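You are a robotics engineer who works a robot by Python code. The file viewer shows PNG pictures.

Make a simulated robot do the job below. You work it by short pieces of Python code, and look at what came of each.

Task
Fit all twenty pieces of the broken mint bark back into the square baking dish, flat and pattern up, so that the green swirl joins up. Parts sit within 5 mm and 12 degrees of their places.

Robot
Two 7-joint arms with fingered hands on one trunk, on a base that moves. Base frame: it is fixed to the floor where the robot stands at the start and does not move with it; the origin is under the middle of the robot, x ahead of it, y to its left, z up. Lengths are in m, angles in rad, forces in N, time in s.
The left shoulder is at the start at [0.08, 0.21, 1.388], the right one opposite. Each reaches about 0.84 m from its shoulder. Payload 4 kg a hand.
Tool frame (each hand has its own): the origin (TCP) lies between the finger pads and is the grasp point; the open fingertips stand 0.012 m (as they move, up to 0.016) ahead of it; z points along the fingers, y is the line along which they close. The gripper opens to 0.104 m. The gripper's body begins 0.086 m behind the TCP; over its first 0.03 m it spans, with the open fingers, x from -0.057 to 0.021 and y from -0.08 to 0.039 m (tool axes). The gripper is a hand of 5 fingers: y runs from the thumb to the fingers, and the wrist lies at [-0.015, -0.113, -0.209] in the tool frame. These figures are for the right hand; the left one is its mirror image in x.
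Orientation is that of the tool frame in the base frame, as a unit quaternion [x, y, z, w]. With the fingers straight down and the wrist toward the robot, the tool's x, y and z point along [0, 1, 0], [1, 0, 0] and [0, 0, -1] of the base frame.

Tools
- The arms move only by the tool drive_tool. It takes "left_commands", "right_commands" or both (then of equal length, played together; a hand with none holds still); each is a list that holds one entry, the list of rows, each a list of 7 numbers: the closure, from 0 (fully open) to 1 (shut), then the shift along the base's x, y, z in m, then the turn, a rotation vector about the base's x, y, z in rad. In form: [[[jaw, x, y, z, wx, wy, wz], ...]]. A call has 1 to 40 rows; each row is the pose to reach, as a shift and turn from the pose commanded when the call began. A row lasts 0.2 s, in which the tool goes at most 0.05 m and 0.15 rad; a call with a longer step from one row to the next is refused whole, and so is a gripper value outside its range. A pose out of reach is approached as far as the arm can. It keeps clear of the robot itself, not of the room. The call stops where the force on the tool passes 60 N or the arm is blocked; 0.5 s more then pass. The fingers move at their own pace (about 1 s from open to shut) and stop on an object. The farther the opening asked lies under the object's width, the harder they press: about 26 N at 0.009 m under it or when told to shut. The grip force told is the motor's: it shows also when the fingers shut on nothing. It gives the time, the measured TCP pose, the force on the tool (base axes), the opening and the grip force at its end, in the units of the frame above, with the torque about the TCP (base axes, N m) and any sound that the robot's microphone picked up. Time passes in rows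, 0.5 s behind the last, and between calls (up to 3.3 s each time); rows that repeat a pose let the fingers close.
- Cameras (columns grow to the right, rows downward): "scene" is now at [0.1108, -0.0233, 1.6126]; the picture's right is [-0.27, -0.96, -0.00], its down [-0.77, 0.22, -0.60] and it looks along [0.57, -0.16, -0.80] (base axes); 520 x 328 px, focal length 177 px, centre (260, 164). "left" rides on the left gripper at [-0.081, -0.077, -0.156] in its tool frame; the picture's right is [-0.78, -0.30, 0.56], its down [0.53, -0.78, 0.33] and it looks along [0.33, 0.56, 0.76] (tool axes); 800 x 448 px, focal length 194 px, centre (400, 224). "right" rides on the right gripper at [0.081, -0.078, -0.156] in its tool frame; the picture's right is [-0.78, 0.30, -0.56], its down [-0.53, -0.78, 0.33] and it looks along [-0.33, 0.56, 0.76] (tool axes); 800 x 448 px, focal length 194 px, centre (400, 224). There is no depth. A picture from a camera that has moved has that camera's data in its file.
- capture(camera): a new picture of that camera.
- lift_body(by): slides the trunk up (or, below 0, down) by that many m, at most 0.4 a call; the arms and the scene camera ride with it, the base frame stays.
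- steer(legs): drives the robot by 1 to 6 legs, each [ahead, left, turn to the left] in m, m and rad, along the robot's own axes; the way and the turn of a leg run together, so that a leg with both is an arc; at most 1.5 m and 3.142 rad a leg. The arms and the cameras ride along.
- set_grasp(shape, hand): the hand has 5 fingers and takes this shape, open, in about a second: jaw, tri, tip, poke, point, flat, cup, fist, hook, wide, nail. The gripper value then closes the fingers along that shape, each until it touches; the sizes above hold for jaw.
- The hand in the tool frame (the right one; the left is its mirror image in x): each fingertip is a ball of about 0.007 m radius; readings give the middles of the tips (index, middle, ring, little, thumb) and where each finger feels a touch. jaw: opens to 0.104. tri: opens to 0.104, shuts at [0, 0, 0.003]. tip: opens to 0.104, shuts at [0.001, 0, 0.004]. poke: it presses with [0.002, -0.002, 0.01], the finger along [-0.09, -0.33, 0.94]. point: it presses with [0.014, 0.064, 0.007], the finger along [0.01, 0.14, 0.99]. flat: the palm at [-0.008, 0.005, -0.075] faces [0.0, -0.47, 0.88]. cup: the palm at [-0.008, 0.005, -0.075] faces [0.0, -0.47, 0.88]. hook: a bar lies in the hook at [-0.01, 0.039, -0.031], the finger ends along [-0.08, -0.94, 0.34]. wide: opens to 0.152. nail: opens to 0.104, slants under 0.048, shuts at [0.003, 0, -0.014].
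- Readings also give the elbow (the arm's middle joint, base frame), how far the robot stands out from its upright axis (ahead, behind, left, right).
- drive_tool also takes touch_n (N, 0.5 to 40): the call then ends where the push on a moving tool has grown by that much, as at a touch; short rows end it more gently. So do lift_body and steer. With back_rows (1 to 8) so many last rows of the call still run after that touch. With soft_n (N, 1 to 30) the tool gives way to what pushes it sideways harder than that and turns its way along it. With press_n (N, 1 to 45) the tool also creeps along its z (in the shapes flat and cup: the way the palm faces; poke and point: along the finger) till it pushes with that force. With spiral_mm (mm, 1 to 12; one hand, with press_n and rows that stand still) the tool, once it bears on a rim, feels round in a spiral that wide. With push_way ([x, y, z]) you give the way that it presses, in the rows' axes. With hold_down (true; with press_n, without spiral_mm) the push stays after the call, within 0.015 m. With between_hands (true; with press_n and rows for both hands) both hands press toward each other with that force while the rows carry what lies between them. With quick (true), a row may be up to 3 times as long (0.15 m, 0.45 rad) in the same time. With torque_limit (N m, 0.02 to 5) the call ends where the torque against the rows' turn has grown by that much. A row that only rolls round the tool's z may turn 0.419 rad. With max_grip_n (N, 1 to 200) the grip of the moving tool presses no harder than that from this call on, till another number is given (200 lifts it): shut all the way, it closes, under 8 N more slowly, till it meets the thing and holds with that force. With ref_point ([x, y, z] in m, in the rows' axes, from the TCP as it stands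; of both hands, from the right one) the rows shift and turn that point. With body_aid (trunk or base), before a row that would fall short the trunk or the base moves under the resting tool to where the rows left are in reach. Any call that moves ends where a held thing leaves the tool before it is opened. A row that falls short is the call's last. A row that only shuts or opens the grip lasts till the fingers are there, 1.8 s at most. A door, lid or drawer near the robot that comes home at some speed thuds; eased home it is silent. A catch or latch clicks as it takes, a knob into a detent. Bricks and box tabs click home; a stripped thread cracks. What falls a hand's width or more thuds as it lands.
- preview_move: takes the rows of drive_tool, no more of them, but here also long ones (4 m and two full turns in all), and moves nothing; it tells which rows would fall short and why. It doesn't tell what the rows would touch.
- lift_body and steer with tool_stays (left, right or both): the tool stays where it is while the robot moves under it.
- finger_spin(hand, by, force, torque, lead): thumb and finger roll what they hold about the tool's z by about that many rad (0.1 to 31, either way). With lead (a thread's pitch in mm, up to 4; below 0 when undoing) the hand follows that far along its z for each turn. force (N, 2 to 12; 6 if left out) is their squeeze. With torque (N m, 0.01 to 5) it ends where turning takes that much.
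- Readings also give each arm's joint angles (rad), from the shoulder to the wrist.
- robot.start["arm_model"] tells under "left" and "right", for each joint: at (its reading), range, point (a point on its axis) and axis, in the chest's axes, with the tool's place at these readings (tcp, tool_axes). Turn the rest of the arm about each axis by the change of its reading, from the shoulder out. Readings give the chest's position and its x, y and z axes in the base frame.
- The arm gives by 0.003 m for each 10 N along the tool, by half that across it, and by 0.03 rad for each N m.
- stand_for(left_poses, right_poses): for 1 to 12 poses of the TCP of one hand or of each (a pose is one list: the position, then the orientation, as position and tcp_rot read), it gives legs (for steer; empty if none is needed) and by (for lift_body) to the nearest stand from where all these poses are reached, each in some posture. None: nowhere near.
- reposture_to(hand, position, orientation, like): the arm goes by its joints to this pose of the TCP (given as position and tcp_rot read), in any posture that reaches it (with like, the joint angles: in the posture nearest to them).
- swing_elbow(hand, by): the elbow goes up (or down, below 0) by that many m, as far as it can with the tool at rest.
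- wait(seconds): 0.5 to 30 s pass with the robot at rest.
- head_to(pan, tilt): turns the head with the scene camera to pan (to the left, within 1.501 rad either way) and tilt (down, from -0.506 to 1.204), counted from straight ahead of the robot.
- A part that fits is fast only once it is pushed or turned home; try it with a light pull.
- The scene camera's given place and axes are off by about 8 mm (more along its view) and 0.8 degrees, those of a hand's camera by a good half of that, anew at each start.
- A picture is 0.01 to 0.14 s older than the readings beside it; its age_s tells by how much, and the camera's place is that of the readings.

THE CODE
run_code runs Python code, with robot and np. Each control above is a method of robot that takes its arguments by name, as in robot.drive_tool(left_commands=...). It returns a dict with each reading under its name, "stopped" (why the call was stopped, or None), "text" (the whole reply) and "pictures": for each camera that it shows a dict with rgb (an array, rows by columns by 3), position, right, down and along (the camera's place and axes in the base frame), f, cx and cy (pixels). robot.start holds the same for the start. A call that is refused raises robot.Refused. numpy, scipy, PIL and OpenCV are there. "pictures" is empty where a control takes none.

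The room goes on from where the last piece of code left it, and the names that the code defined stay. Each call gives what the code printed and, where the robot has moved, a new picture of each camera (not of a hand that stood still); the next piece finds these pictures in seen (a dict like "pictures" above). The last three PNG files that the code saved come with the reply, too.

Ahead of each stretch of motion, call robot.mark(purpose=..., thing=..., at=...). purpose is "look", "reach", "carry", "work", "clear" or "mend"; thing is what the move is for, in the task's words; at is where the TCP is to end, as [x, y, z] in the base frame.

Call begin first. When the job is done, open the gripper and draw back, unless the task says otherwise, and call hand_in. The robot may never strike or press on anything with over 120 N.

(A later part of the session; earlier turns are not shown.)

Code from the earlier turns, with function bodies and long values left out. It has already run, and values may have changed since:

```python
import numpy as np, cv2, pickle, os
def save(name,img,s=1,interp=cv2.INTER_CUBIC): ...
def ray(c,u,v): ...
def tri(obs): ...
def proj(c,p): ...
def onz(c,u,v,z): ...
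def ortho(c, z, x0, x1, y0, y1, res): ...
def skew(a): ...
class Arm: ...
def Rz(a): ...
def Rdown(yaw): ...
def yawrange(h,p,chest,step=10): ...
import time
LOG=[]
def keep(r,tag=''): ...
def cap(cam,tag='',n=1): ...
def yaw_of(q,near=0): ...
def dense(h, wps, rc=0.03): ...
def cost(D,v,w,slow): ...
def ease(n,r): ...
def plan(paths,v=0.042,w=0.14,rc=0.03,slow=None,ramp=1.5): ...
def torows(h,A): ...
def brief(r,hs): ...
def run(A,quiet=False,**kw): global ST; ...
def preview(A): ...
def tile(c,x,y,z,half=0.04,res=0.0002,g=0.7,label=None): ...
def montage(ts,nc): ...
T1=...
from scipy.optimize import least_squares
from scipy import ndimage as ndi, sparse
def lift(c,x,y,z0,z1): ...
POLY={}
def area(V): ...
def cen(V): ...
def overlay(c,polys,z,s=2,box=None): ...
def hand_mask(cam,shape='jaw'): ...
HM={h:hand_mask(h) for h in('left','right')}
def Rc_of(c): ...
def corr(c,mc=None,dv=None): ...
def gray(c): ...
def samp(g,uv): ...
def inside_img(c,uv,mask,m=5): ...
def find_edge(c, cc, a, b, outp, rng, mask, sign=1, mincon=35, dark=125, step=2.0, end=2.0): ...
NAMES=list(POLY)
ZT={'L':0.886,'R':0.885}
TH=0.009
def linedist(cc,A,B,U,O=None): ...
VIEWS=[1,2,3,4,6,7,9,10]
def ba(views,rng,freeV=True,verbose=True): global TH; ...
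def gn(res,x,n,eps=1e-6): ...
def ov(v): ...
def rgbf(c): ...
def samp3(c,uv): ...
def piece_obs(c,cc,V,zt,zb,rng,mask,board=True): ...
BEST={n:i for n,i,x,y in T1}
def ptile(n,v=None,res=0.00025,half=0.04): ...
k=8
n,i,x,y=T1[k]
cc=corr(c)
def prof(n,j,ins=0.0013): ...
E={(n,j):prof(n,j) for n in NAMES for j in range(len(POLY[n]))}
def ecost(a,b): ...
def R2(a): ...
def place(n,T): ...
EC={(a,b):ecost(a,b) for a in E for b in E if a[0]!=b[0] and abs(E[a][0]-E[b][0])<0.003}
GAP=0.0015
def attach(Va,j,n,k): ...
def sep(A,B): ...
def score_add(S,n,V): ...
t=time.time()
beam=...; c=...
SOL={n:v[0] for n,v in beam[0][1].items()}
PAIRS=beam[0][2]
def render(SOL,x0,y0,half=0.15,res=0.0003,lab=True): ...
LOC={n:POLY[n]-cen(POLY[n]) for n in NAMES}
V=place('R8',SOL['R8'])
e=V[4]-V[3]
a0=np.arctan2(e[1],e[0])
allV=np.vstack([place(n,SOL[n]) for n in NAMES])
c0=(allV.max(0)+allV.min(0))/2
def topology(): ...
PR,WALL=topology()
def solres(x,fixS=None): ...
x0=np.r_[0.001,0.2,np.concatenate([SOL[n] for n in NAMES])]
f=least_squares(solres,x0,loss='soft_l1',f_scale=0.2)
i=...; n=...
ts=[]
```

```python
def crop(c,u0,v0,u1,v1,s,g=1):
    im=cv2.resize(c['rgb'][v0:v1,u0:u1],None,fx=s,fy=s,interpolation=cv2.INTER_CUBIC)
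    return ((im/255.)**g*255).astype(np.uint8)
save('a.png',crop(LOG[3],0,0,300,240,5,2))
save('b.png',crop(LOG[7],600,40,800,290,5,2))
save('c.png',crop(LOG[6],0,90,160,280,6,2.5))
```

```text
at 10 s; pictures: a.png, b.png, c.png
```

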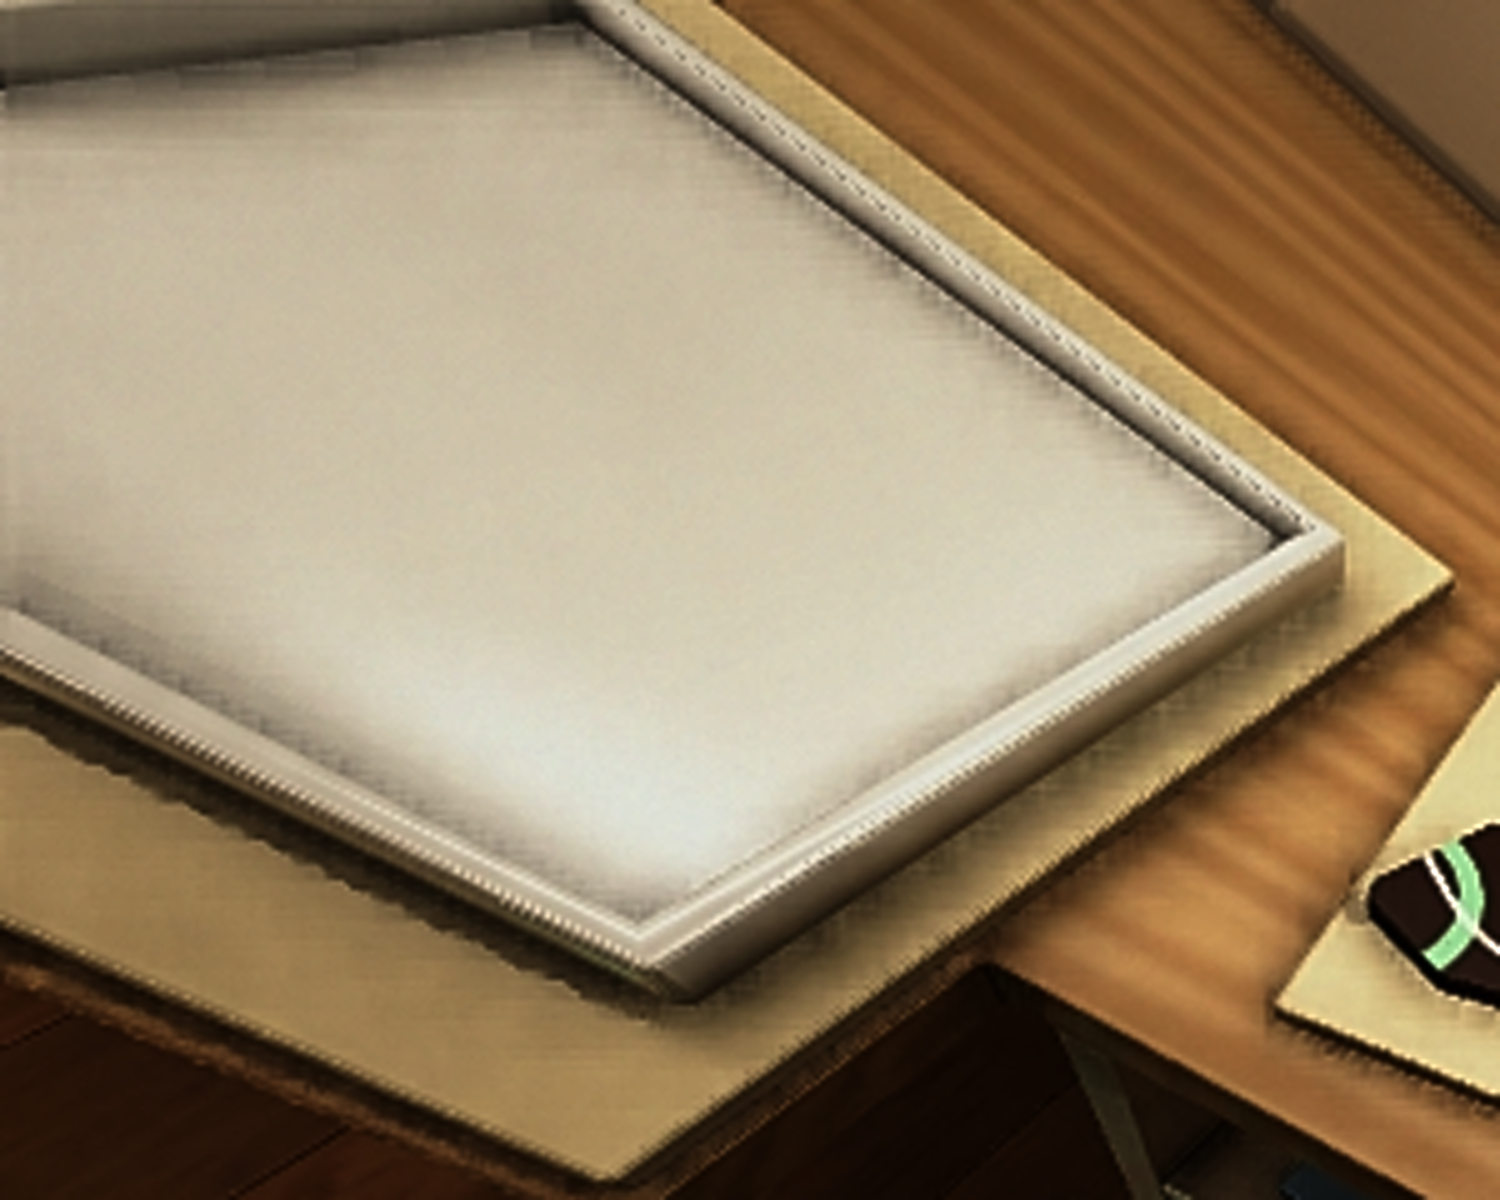

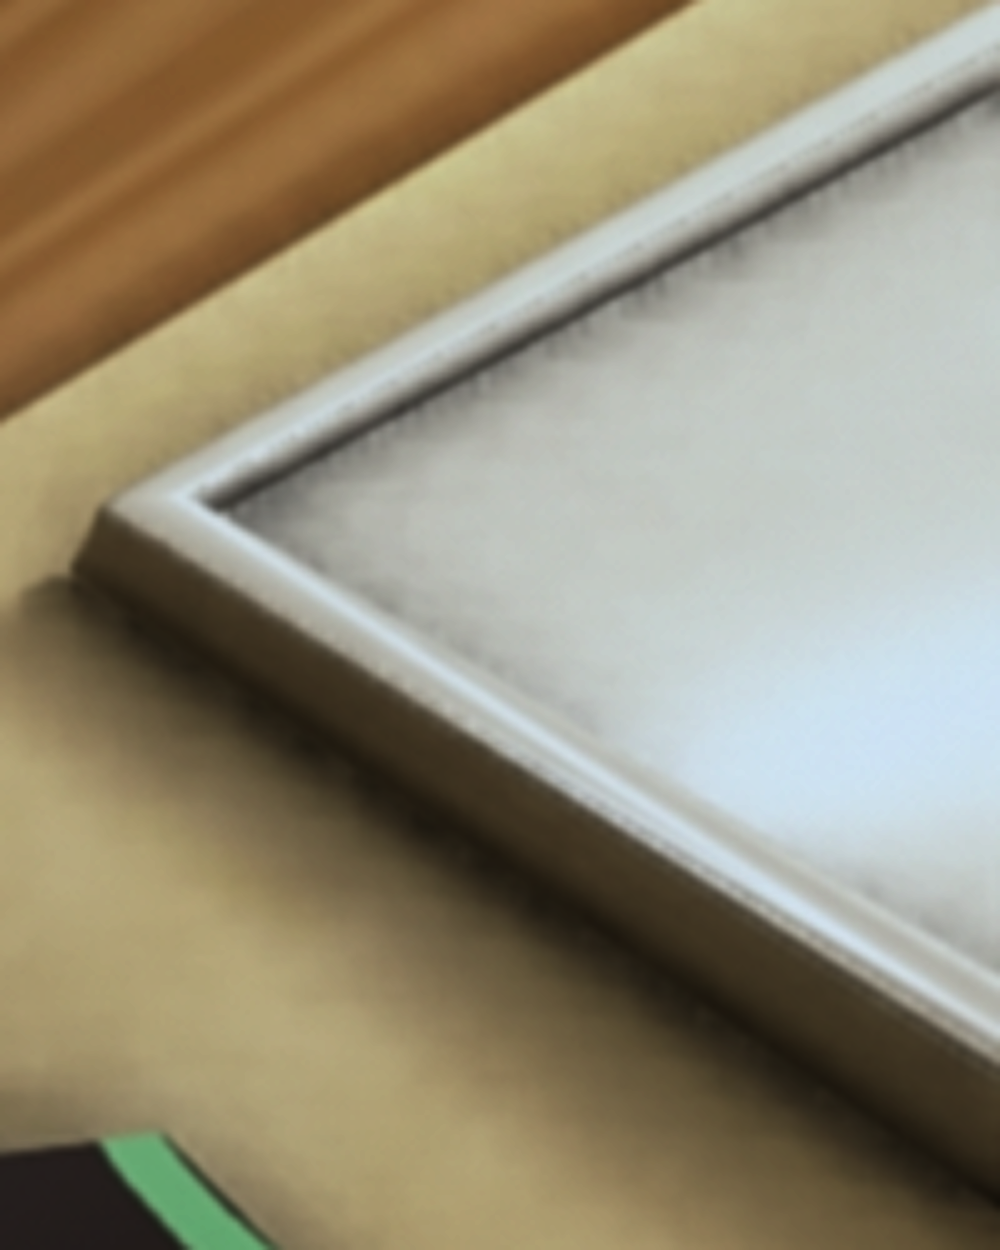

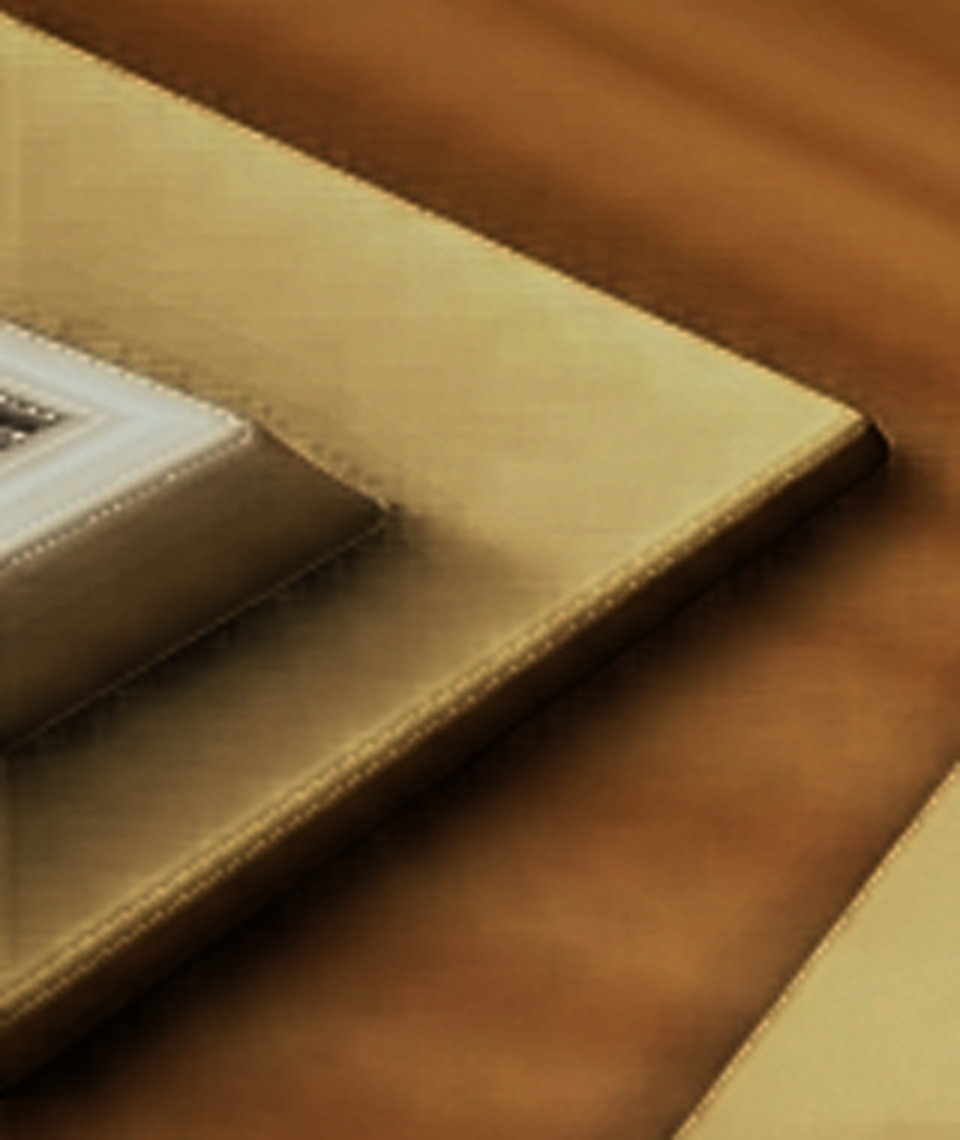

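```python
DISH=dict(c=np.array([0.6450,-0.2635]),yaw=np.radians(-1.1),a=0.1015,b=0.1075,zf=0.879,zr=0.893)
def sq(D,h,z):
    V=np.array([[-h,-h],[h,-h],[h,h],[-h,h]])@R2(D['yaw']).T+D['c'];return np.c_[V,np.full(4,z)]
def chroma(c):
    if 'ch' not in c:
        f=rgbf(c);c['ch']={'g':(f[...,2]/(f[...,0]+f[...,1]+1)*600).astype(np.float32),'rgb':c['rgb']}
    return c['ch']
def dish_obs(c,cc,D,rng,mask):
    out=[];ctr=D['c']
    F=sq(D,D['a'],D['zf']);T=sq(D,D['b'],D['zr'])
    for j in range(4):
        k=(j+1)%4;m=(F[j]+F[k])/2;nn=m[:2]-ctr;nn/=np.linalg.norm(nn)
        d=-(nn@(cc['position'][:2]-m[:2]))
        sh=lambda P_,a,b:(P_[j]+(P_[k]-P_[j])*a,P_[j]+(P_[k]-P_[j])*b)
        if d>0.07:
            for s0,s1 in((0.08,0.36),(0.36,0.64),(0.64,0.92)):
                U=find_edge(c,cc,*sh(F,s0,s1),m-np.r_[nn*0.01,0],rng,mask,mincon=10,dark=None)
                if len(U):out.append(('f',j,U))
        if d>0.02:
            for s0,s1 in((0.04,0.36),(0.36,0.64),(0.64,0.96)):
                U=find_edge(chroma(c),cc,*sh(T,s0,s1),(T[j]+T[k])/2-np.r_[nn*0.01,0],rng,mask,mincon=15,dark=None)
                if len(U):out.append(('t',j,U))
    return out
def D_of(x): return dict(c=x[:2].copy(),yaw=x[2],a=x[3],b=x[4],zf=x[5],zr=x[6])
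for rng in(5,3,2,1.5):
    OB=[(v,corr(LOG[v]),o) for v in(1,2,3,4,6,7) for o in dish_obs(LOG[v],corr(LOG[v]),DISH,rng,HM[LOG[v]['cam']])]
    def res(x,split=False):
        D=D_of(x);F=sq(D,D['a'],D['zf']);T=sq(D,D['b'],D['zr']);out=[]
        for v,cc,(k,j,U) in OB:
            Q=F if k=='f' else T;out.append(linedist(cc,Q[j],Q[(j+1)%4],U))
        return out if split else np.concatenate(out)
    f=least_squares(res,np.r_[DISH['c'],DISH['yaw'],DISH['a'],DISH['b'],DISH['zf'],DISH['zr']],loss='cauchy',f_scale=0.3,x_scale=0.001)
    DISH=D_of(f.x);print(DISH)
print([(v,k,j,len(U),round(float(np.median(d)),2)) for (v,cc,(k,j,U)),d in zip(OB,res(f.x,True))])
def dov(v,box,s):
    im=overlay(corr(LOG[v]),[sq(DISH,DISH['a'],DISH['zf']),sq(DISH,DISH['b'],DISH['zr']),sq(DISH,DISH['a'],DISH['zr']),sq(DISH,DISH['b'],ZT['L']-TH)],0,s)
    return im[box[1]*s:box[3]*s,box[0]*s:box[2]*s]
save('a.png',dov(3,(0,0,300,240),5));save('b.png',dov(7,(600,40,800,290),5));save('c.png',dov(4,(390,250,600,448),6))
```

```text
{'c': array([ 0.63971692, -0.26296091]), 'yaw': np.float64(-0.01675836903901364), 'a': np.float64(0.09850676865534037), 'b': np.float64(0.10777209388617907), 'zf': np.float64(0.884116460443216), 'zr': np.float64(0.8948734249501776)}
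{'c': array([ 0.64004721, -0.26281191]), 'yaw': np.float64(-0.017150703384801888), 'a': np.float64(0.09925996933392844), 'b': np.float64(0.10737533377401), 'zf': np.float64(0.8832349561800619), 'zr': np.float64(0.8950147695997898)}
{'c': array([ 0.64004734, -0.26282981]), 'yaw': np.float64(-0.017329734686220944), 'a': np.float64(0.09921792907745566), 'b': np.float64(0.10737217468631412), 'zf': np.float64(0.88329325175893), 'zr': np.float64(0.8950118412776285)}
{'c': array([ 0.64005088, -0.26282936]), 'yaw': np.float64(-0.017380960177050816), 'a': np.float64(0.09921154838512726), 'b': np.float64(0.10740994197333474), 'zf': np.float64(0.88330004163372), 'zr': np.float64(0.8949149049487566)}
[(1, 'f', 0, 1, -0.57), (1, 'f', 0, 1, -0.69), (1, 'f', 0, 1, -0.63), (1, 't', 0, 9, 0.3), (1, 't', 0, 6, 0.27), (1, 't', 0, 6, 0.13), (1, 'f', 1, 8, -0.21), (1, 'f', 1, 9, -0.24), (1, 'f', 1, 9, -0.29), (1, 't', 1, 1, 1.32), (1, 'f', 2, 3, -0.49), (1, 'f', 2, 2, -0.67), (1, 'f', 2, 5, -0.39), (1, 't', 2, 7, -0.08), (1, 't', 2, 8, -0.06), (1, 't', 2, 11, -0.1), (2, 'f', 0, 14, -0.05), (2, 'f', 0, 12, -0.05), (2, 'f', 0, 10, -0.05), (2, 't', 0, 19, 0.13), (2, 't', 0, 14, 0.21), (2, 't', 0, 13, 0.34), (2, 'f', 1, 12, -0.36), (2, 'f', 1, 11, -0.51), (2, 'f', 1, 10, -0.61), (2, 't', 1, 16, 0.32), (2, 't', 1, 12, 0.22), (2, 't', 1, 13, 0.1), (3, 'f', 1, 21, -0.12), (3, 'f', 1, 23, -0.14), (3, 'f', 1, 27, -0.15), (3, 't', 1, 26, 0.02), (3, 't', 1, 26, -0.1), (3, 't', 1, 26, -0.23), (3, 'f', 2, 27, 0.18), (3, 'f', 2, 19, 0.13), (4, 'f', 1, 13, -0.85), (4, 'f', 1, 12, -0.98), (4, 't', 1, 17, 0.08), (4, 't', 1, 13, 0.01), (4, 'f', 2, 7, -0.44), (4, 'f', 2, 17, -0.17), (4, 'f', 2, 20, -0.25), (4, 't', 2, 9, 0.29), (4, 't', 2, 19, 0.28), (4, 't', 2, 25, 0.17), (4, 'f', 3, 9, -0.35), (4, 'f', 3, 15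, -0.17), (4, 'f', 3, 15, 0.01), (4, 't', 3, 19, 0.01), (6, 't', 1, 6, -0.21), (7, 'f', 1, 27, 0.24), (7, 'f', 1, 48, 0.18), (7, 't', 1, 27, -0.07), (7, 't', 1, 60, -0.05)]
at 10 s; pictures: a.png, b.png, c.png
```

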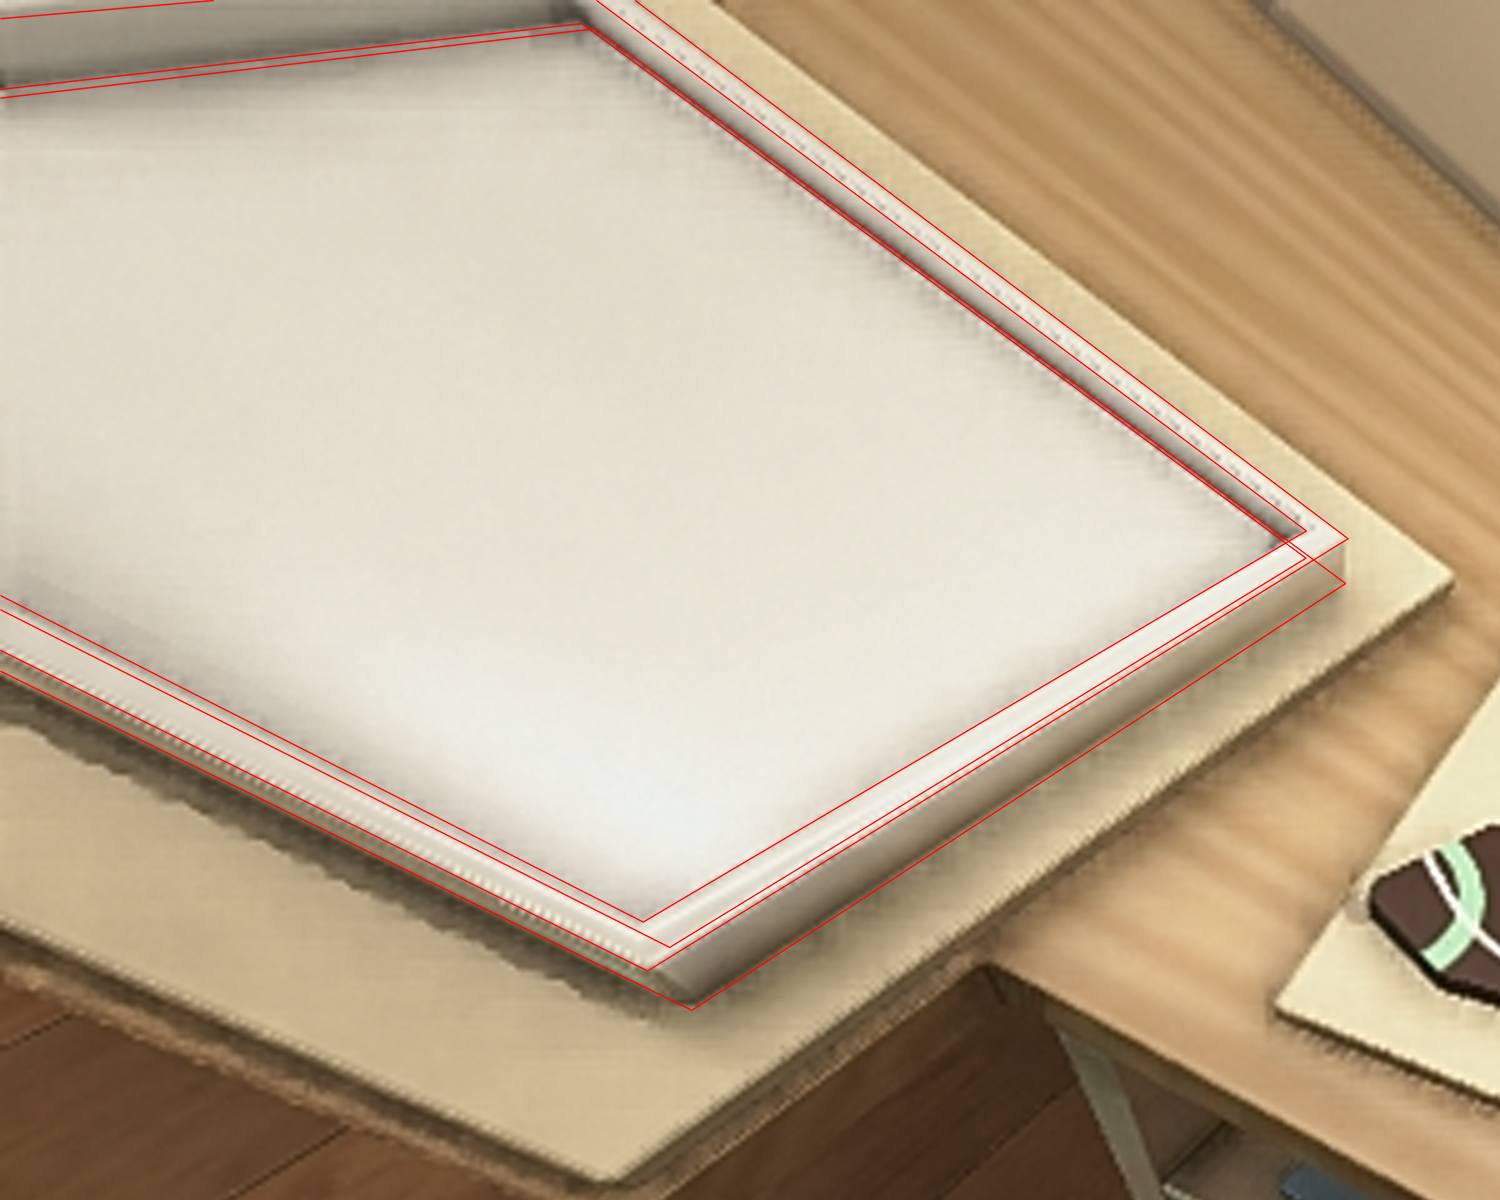

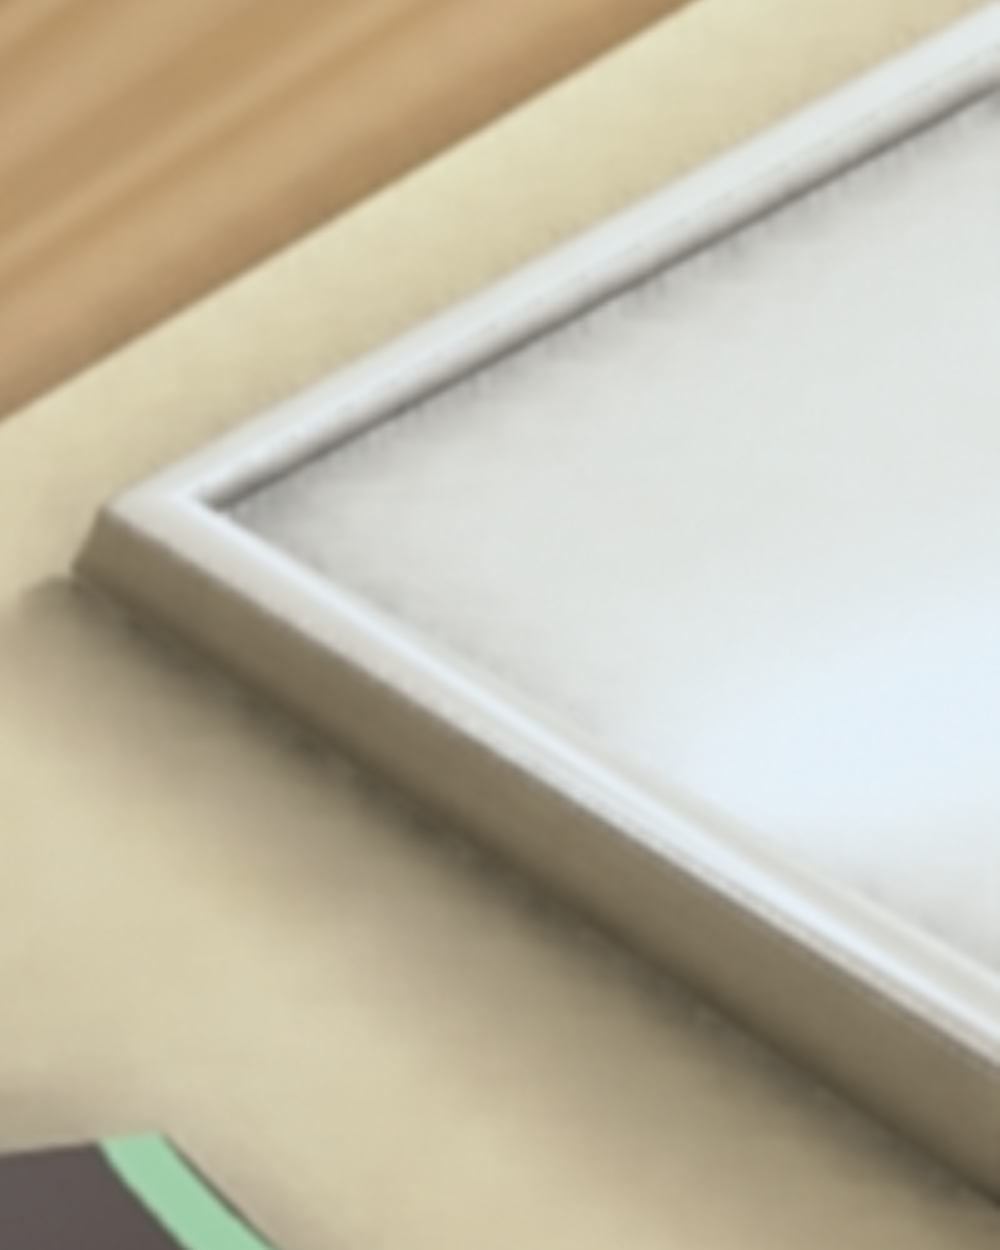

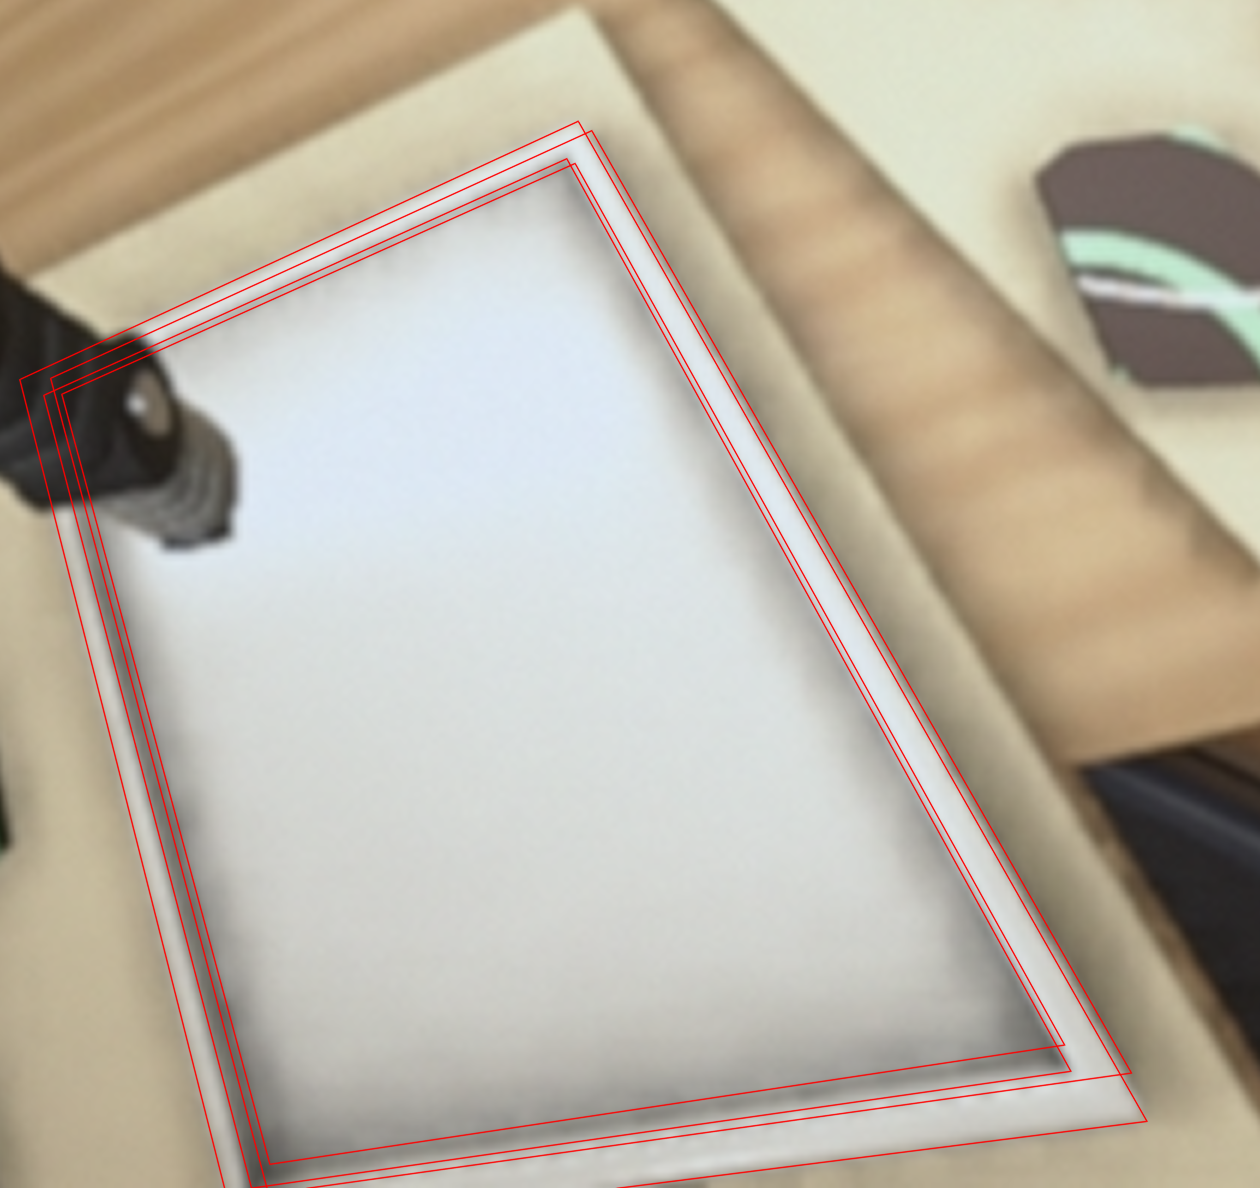

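```python
robot.mark(purpose='reach',thing='the pieces of mint bark (pinch shape for both hands)',at=[0.66,0.25,0.96])
r=robot.set_grasp(shape='tip',hand='left')
r=robot.set_grasp(shape='tip',hand='right');ST=r
print(r['text'])
cr=cap('right','tip',4);cl=cap('left','tip',4)
save('a.png',crop(cr,340,160,540,360,5,0.7));save('b.png',crop(cl,260,160,460,360,5,0.7))
```

```text
t: 11.5
left_position: [0.6577, 0.2513, 0.9615]
left_tcp_rot: [0.706, 0.709, 0.0, -0.002]
left_contact_force: [0.3, -0.7, 0.1]
left_moment: [0.0, 0.02, 0.02]
left_opening: 0.0987
left_grasp_force: 0.1
left_shape: tip
left_fingertips: [[-0.0004, 0.0583, 0.0017], [0.0095, -0.0042, -0.0476], [0.0254, -0.0062, -0.0545], [0.0374, -0.0088, -0.0618], [-0.0002, -0.0603, 0.0023]]
left_joint angles: [1.611, 0.766, -1.119, 1.478, 0.97, -1.222, -0.454]
left_elbow: [0.2773, 0.154, 1.0837]
right_position: [0.789, -0.7989, 0.9479]
right_tcp_rot: [0.804, 0.594, -0.001, 0.0]
right_contact_force: [0.0, 0.5, 0.5]
right_moment: [0.03, 0.01, -0.03]
right_opening: 0.0989
right_grasp_force: 0.0
right_shape: tip
right_fingertips: [[-0.0003, 0.0579, 0.0028], [-0.0088, -0.0038, -0.0429], [-0.0248, -0.0071, -0.0521], [-0.0357, -0.0092, -0.0545], [0.0003, -0.0596, 0.0017]]
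right_joint angles: [0.62, 0.775, 0.176, 1.007, 0.171, -1.194, -0.496]
right_elbow: [0.4666, -0.5742, 1.0803]
trunk travel left (down, up): [-0.683, 0.157]
robot x, y, heading: [0.2245, -0.2573, 0.004]
stands out: [0.628, 0.27, 0.569, 0.611]
chest position: [0.2266, -0.2557, 1.3081]
chest axes: [[1.0, 0.0032, -0.0021], [-0.0032, 1.0, -0.0002], [0.0021, 0.0002, 1.0]]
head pan, tilt: [-0.276, 0.929]
at 11 s; pictures: scene, right, left, a.png, b.png
```

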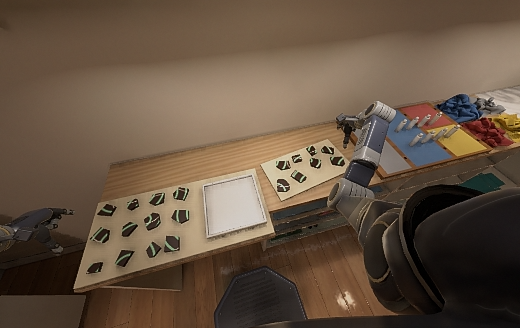

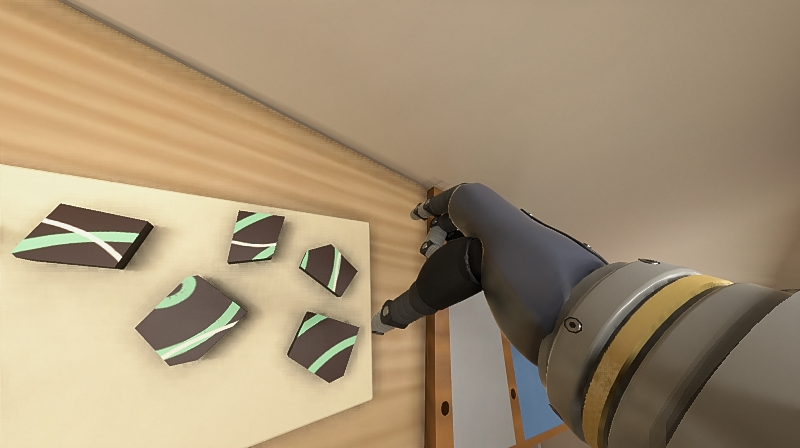

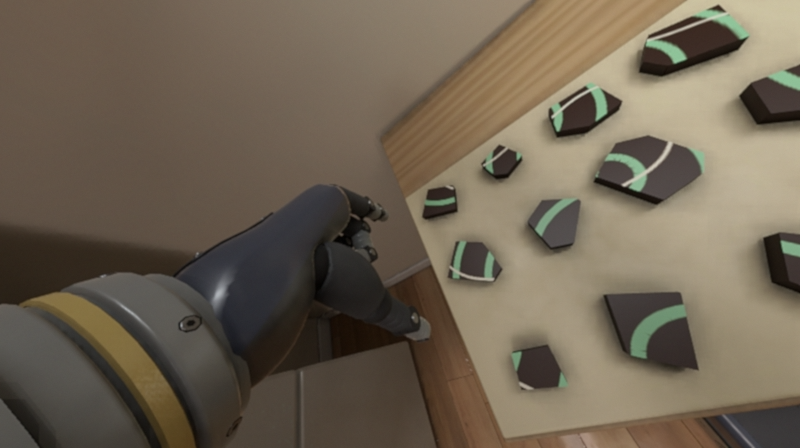

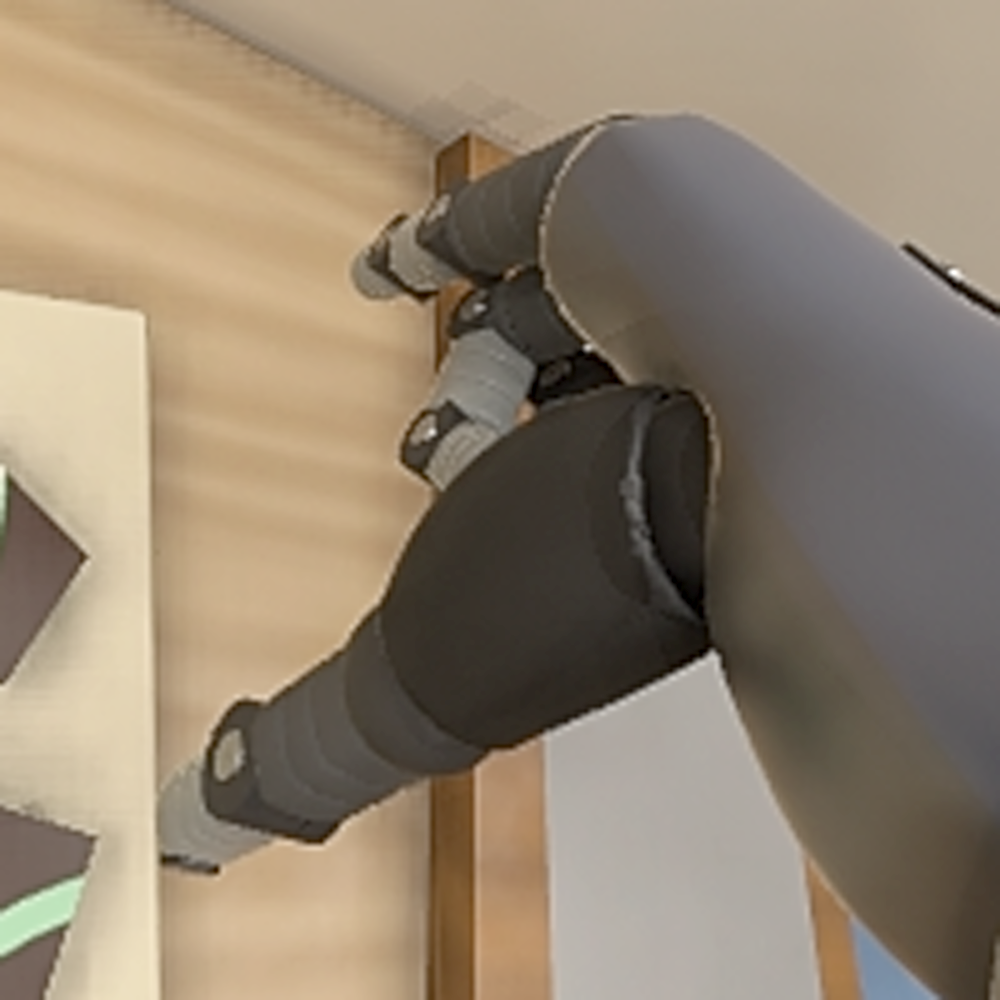

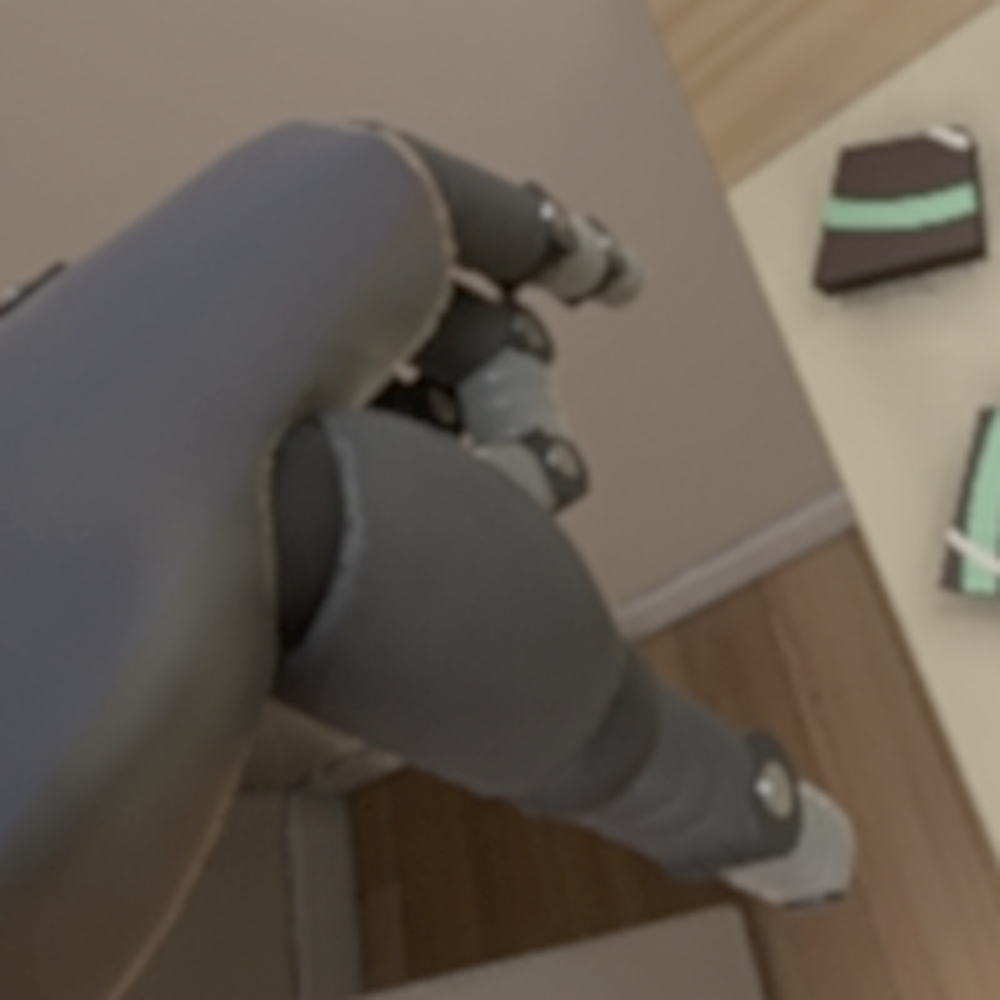

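```python
# put L2's wall edge where the jigsaw says it is, then refit
def w2l(n,T,p): return (p-T[:2])@R2(T[2])
W=place('L2',SOL['L2']);print(W.round(4))
d=W[0]-W[1];W[0]=W[1]+d*(0.09987-W[1,0])/d[0]
POLY['L2']=w2l('L2',SOL['L2'],W)+cen(POLY['L2'])
def relocal():
    for n in NAMES:
        c=cen(POLY[n]);LOC[n]=POLY[n]-c
relocal()
def resolve():
    global PR,WALL
    PR,WALL=topology()
    f=least_squares(solres,np.r_[0.001,0.2,np.concatenate([SOL[n] for n in NAMES])],loss='soft_l1',f_scale=0.2)
    for i,n in enumerate(NAMES):SOL[n]=f.x[2+3*i:5+3*i].copy()
    print(len(PR),len(WALL),f.x[:2],np.abs(f.fun).mean(),np.abs(f.fun).max())
resolve()
def normals(V):
    e=np.roll(V,-1,0)-V;L=np.linalg.norm(e,axis=1);return np.c_[e[:,1],-e[:,0]]/L[:,None],L
def pdist(V,p):
    e=np.roll(V,-1,0)-V;t=np.clip(((p-V)*e).sum(1)/(e*e).sum(1),0,1);d=np.linalg.norm(V+t[:,None]*e-p,axis=1).min()
    return -d if ((normals(V)[0]*(p-V)).sum(1)<0).all() else d
RB=0.007
def grasps(n):
    V=LOC[n];N,L=normals(V);out=[]
    for i in range(len(V)):
        for j in range(i+1,len(V)):
            wedge=np.degrees(np.arccos(np.clip(-N[i]@N[j],-1,1)))
            if wedge>28 or min(L[i],L[j])<0.015:continue
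            d=N[i]-N[j];d/=np.linalg.norm(d);u=np.array([-d[1],d[0]])
            si=sorted([V[i]@u,V[(i+1)%len(V)]@u]);sj=sorted([V[j]@u,V[(j+1)%len(V)]@u])
            lo=max(si[0],sj[0])+0.007;hi=min(si[1],sj[1])-0.007
            if lo>hi:continue
            s=np.clip(0,lo,hi)
            ci=s*u+d*((V[i]-s*u)@N[i])/(d@N[i]);cj=s*u+d*((V[j]-s*u)@N[j])/(d@N[j])
            bi=ci+RB*N[i];bj=cj+RB*N[j]
            out.append(dict(e=(i,j),wedge=wedge,s=s,d=d,mid=(bi+bj)/2,w=np.linalg.norm(bi-bj)-2*RB,cost=wedge*0.5+abs(s)*2000,marg=min(s-lo,hi-s)+0.007))
    return sorted(out,key=lambda g:g['cost'])
def pickclear(n,g,others,extra=0.006):
    c=cen(POLY[n])+g['mid'];best=1
    for m in others:
        if m==n:continue
        for sg in(1,-1):best=min(best,pdist(POLY[m],c+sg*g['d']*(g['w']/2+RB+extra))-RB)
    return best
for n in NAMES:
    print(n,cen(POLY[n]).round(3),'rot %.0f'%np.degrees((SOL[n][2]+np.pi)%(2*np.pi)-np.pi),[(g['e'],'wdg%.0f s%.1f w%.0f dir%.0f cl%.0f'%(g['wedge'],g['s']*1e3,g['w']*1e3,np.degrees(np.arctan(g['d'][1]/g['d'][0])),pickclear(n,g,NAMES)*1e3)) for g in grasps(n)])
CH=np.array([0.2266,-0.2557,1.308])
HAND={n:'left' if n[0]=='L' else 'right' for n in NAMES}
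YR={n:yawrange(HAND[n],np.r_[cen(POLY[n]),0.89],CH) for n in NAMES};print(YR)
GR={h:{(i,j):yawrange(h,[0.64+0.08*i,-0.263+0.08*j,0.9],CH) for i in(-1,0,1) for j in(-1,0,1)} for h in('left','right')};print(GR)
```

```text
[[0.0977 0.0641]
 [0.0736 0.0679]
 [0.063  0.0596]
 [0.0661 0.0324]
 [0.1001 0.0315]]
39 19 [0.0013039  0.19950002] 0.08617274929784607 0.6356510710472882
L1 [0.743 0.201] rot -159 [((0, 3), 'wdg10 s0.0 w40 dir-26 cl29'), ((1, 4), 'wdg15 s0.0 w44 dir60 cl36')]
L2 [0.742 0.111] rot -16 [((2, 4), 'wdg6 s0.0 w36 dir20 cl35'), ((0, 3), 'wdg7 s0.0 w34 dir-79 cl28')]
L3 [0.74  0.021] rot 4 [((1, 3), 'wdg10 s0.0 w47 dir0 cl15'), ((2, 4), 'wdg17 s0.0 w49 dir77 cl18')]
L4 [ 0.738 -0.069] rot 25 [((1, 3), 'wdg0 s0.0 w49 dir-26 cl27'), ((2, 4), 'wdg20 s0.0 w50 dir55 cl26')]
L5 [0.648 0.203] rot 40 [((0, 3), 'wdg4 s0.0 w43 dir-31 cl32'), ((1, 4), 'wdg20 s-1.2 w52 dir40 cl41')]
L6 [0.646 0.113] rot 42 [((2, 5), 'wdg19 s0.0 w37 dir38 cl36'), ((1, 4), 'wdg20 s0.0 w48 dir-26 cl28')]
L7 [0.652 0.033] rot -29 [((0, 3), 'wdg8 s0.0 w48 dir-74 cl12'), ((1, 5), 'wdg21 s-1.4 w54 dir21 cl26'), ((2, 5), 'wdg17 s2.8 w54 dir40 cl32')]
L8 [ 0.643 -0.067] rot 28 [((0, 3), 'wdg24 s0.0 w44 dir-29 cl25'), ((2, 4), 'wdg26 s0.0 w59 dir75 cl28')]
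L9 [0.545 0.199] rot -173 [((0, 2), 'wdg1 s0.0 w26 dir-6 cl42'), ((1, 3), 'wdg9 s0.0 w33 dir78 cl25')]
L10 [0.551 0.114] rot 22 [((1, 3), 'wdg10 s0.0 w34 dir63 cl33'), ((0, 2), 'wdg11 s0.0 w44 dir-26 cl34')]
L11 [0.55  0.024] rot 136 [((2, 4), 'wdg6 s0.0 w37 dir49 cl5'), ((0, 3), 'wdg21 s0.0 w36 dir-56 cl9')]
L12 [ 0.552 -0.036] rot 7 [((1, 3), 'wdg7 s0.0 w45 dir86 cl-2'), ((0, 2), 'wdg13 s0.0 w47 dir-14 cl28')]
R1 [ 0.66  -0.477] rot -173 [((2, 6), 'wdg0 s0.0 w56 dir-17 cl29'), ((0, 4), 'wdg10 s4.4 w52 dir68 cl33')]
R2 [ 0.683 -0.557] rot 145 [((0, 3), 'wdg1 s0.0 w37 dir-57 cl21'), ((1, 4), 'wdg18 s0.0 w58 dir26 cl7')]
R3 [ 0.758 -0.515] rot -81 [((1, 3), 'wdg8 s0.0 w42 dir-7 cl23'), ((2, 4), 'wdg10 s1.3 w61 dir76 cl8')]
R4 [ 0.775 -0.589] rot 0 [((2, 4), 'wdg0 s0.0 w40 dir88 cl2'), ((1, 3), 'wdg2 s0.0 w36 dir1 cl36')]
R5 [ 0.8   -0.677] rot 171 [((1, 3), 'wdg8 s0.0 w35 dir-85 cl10'), ((0, 2), 'wdg9 s0.0 w45 dir14 cl17')]
R6 [ 0.728 -0.66 ] rot 111 [((1, 4), 'wdg10 s0.0 w44 dir-36 cl12'), ((0, 3), 'wdg11 s0.0 w47 dir66 cl16')]
R7 [ 0.782 -0.75 ] rot -64 [((1, 3), 'wdg6 s0.0 w36 dir-31 cl11'), ((0, 2), 'wdg19 s2.4 w56 dir74 cl7')]
R8 [ 0.71  -0.761] rot -77 [((2, 4), 'wdg1 s0.0 w55 dir77 cl27'), ((0, 3), 'wdg16 s0.0 w45 dir-21 cl5')]
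{'L1': [-70, 150], 'L2': [-110, 160], 'L3': [-160, 180], 'L4': [-180, 170], 'L5': [-150, 210], 'L6': [-170, 220], 'L7': [-190, 210], 'L8': [-210, 200], 'L9': [-130, 250], 'L10': [-130, 250], 'L11': [-120, 120], 'L12': [-110, 130], 'R1': [-200, 200], 'R2': [-200, 180], 'R3': [-160, 130], 'R4': [-140, 100], 'R5': [-120, 60], 'R6': [-170, 100], 'R7': [-120, 40], 'R8': [-150, 70]}
{'left': {(-1, -1): [-240, 140], (-1, 0): [-250, 160], (-1, 1): [-260, 190], (0, -1): [-200, 120], (0, 0): [-220, 150], (0, 1): [-230, 170], (1, -1): [-130, 80], (1, 0): [-160, 120], (1, 1): [-190, 150]}, 'right': {(-1, -1): [-140, 260], (-1, 0): [-170, 250], (-1, 1): [-140, 250], (0, -1): [-180, 230], (0, 0): [-160, 230], (0, 1): [-130, 210], (1, -1): [-160, 190], (1, 0): [-130, 160], (1, 1): [-90, 140]}}
at 11 s; pictures: none, as the robot has not moved
```

```python
def wrap(a): return (a+np.pi)%(2*np.pi)-np.pi
def target(n,k,D=None,T=None):
    D=DISH if D is None else D;T=SOL[n] if T is None else T
    a=D['yaw']+k*np.pi/2;return np.r_[D['c']+R2(a)@T[:2],T[2]+a]
def dishrange(h,p):
    i=np.clip((p[0]-0.64)/0.08,-1,1);j=np.clip((p[1]+0.263)/0.08,-1,1)
    G=np.array([[GR[h][(a,b)] for b in(-1,0,1)] for a in(-1,0,1)],float)
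    return [ndi.map_coordinates(G[...,m],[[i+1],[j+1]],order=1)[0] for m in(0,1)]
def options(n,k,others=None):
    h=HAND[n];T=target(n,k);out=[];dr=dishrange(h,T[:2]);pr=YR[n]
    cp=20 if h=='left' else -25;cd=-20 if h=='left' else 20
    for g in grasps(n):
        cl=pickclear(n,g,NAMES if others is None else others)
        if cl<0.003:continue
        for m in range(-2,3):
            y0=np.degrees(np.arctan2(g['d'][1],g['d'][0]))+180*m
            for w in(-360,0,360):
                y1=y0+np.degrees(wrap(T[2]))+w
                mg=min(y0-pr[0],pr[1]-y0,y1-dr[0],dr[1]-y1)
                if mg<15 or max(abs(y0),abs(y1))>140:continue
                cost=g['cost']*2+((y0-cp)/18)**2+((y1-cd)/18)**2+max(0,50-mg)*0.5+abs(y1-y0)/20+max(0,0.01-cl)*1000
                out.append(dict(g=g,y0=y0,y1=y1,cost=cost,mg=mg,cl=cl))
    return sorted(out,key=lambda o:o['cost'])
for k in range(4):
    O={n:options(n,k) for n in NAMES}
    print(k,'tot',sum(o[0]['cost'] if o else 200 for o in O.values()),'rot',sum(abs(o[0]['y1']-o[0]['y0']) for o in O.values() if o))
    print('  ',[(n,'%.0f>%.0f m%.0f wd%.0f'%(o[0]['y0'],o[0]['y1'],o[0]['mg'],o[0]['g']['wedge'])) if o else (n,None) for n,o in O.items()])
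```

```text
0 tot 691.2318621619252 rot 1513.145669530959
   [('L1', '60>-100 m47 wd15'), ('L2', '20>2 m130 wd6'), ('L3', '0>3 m126 wd10'), ('L4', '-26>-2 m115 wd0'), ('L5', '-31>8 m119 wd4'), ('L6', '-26>15 m133 wd20'), ('L7', '21>-9 m152 wd21'), ('L8', '-29>-2 m176 wd24'), ('L9', '78>-96 m94 wd9'), ('L10', '-26>-5 m104 wd11'), ('L11', '-56>78 m64 wd21'), ('L12', '-14>-7 m96 wd13'), ('R1', '-112>74 m88 wd10'), ('R2', '-57>87 m143 wd1'), ('R3', '-7>-88 m68 wd8'), ('R4', '1>-0 m99 wd2'), ('R5', '-85>85 m35 wd8'), ('R6', '-36>74 m131 wd10'), ('R7', '-31>-96 m59 wd6'), ('R8', '-21>-99 m63 wd16')]
1 tot 924.8317543445578 rot 1856.1681120733022
   [('L1', '60>-10 m90 wd15'), ('L2', '20>92 m90 wd6'), ('L3', '-103>-10 m57 wd17'), ('L4', '-26>88 m40 wd0'), ('L5', '-31>98 m66 wd4'), ('L6', '-26>105 m64 wd20'), ('L7', '-74>-14 m116 wd8'), ('L8', '-29>88 m63 wd24'), ('L9', '-6>-90 m124 wd1'), ('L10', '-26>85 m77 wd11'), ('L11', '49>-86 m71 wd6'), ('L12', '-14>83 m58 wd13'), ('R1', '-17>-101 m62 wd0'), ('R2', '123>-3 m57 wd1'), ('R3', '-7>2 m137 wd8'), ('R4', '1>90 m99 wd2'), ('R5', '14>-86 m46 wd9'), ('R6', '-114>85 m56 wd11'), ('R7', '-31>-6 m71 wd6'), ('R8', '-21>-9 m87 wd16')]
2 tot 1051.219612178429 rot 1841.7483666882479
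   [('L1', '-26>-6 m44 wd10'), ('L2', '101>-96 m59 wd7'), ('L3', '77>-100 m103 wd17'), ('L4', '55>-101 m115 wd20'), ('L5', '40>-101 m106 wd20'), ('L6', '38>-101 m126 wd19'), ('L7', '106>-104 m104 wd8'), ('L8', '75>-78 m99 wd26'), ('L9', '-6>0 m124 wd1'), ('L10', '63>-97 m137 wd10'), ('L11', '49>4 m71 wd6'), ('L12', None), ('R1', '-17>-11 m151 wd0'), ('R2', '26>-10 m120 wd18'), ('R3', '-7>92 m88 wd8'), ('R4', None), ('R5', '14>4 m46 wd9'), ('R6', '66>-5 m34 wd11'), ('R7', '-31>84 m71 wd6'), ('R8', '-103>-1 m47 wd1')]
3 tot 861.7678802126677 rot 1667.5635004971182
   [('L1', '-26>84 m44 wd10'), ('L2', '20>-88 m71 wd6'), ('L3', '0>-87 m160 wd10'), ('L4', '-26>-92 m154 wd0'), ('L5', '-31>-82 m76 wd4'), ('L6', '38>-11 m126 wd19'), ('L7', '106>-14 m104 wd8'), ('L8', '75>12 m122 wd26'), ('L9', '-102>-6 m28 wd9'), ('L10', '63>-7 m137 wd10'), ('L11', '-56>-12 m64 wd21'), ('L12', '-14>-97 m91 wd13'), ('R1', '-17>79 m130 wd0'), ('R2', '-57>-3 m132 wd1'), ('R3', '-104>84 m56 wd10'), ('R4', '1>-90 m87 wd2'), ('R5', '-85>-5 m35 wd8'), ('R6', '-36>-16 m134 wd10'), ('R7', None), ('R8', '-103>89 m47 wd1')]
at 11 s; pictures: none, as the robot has not moved
```

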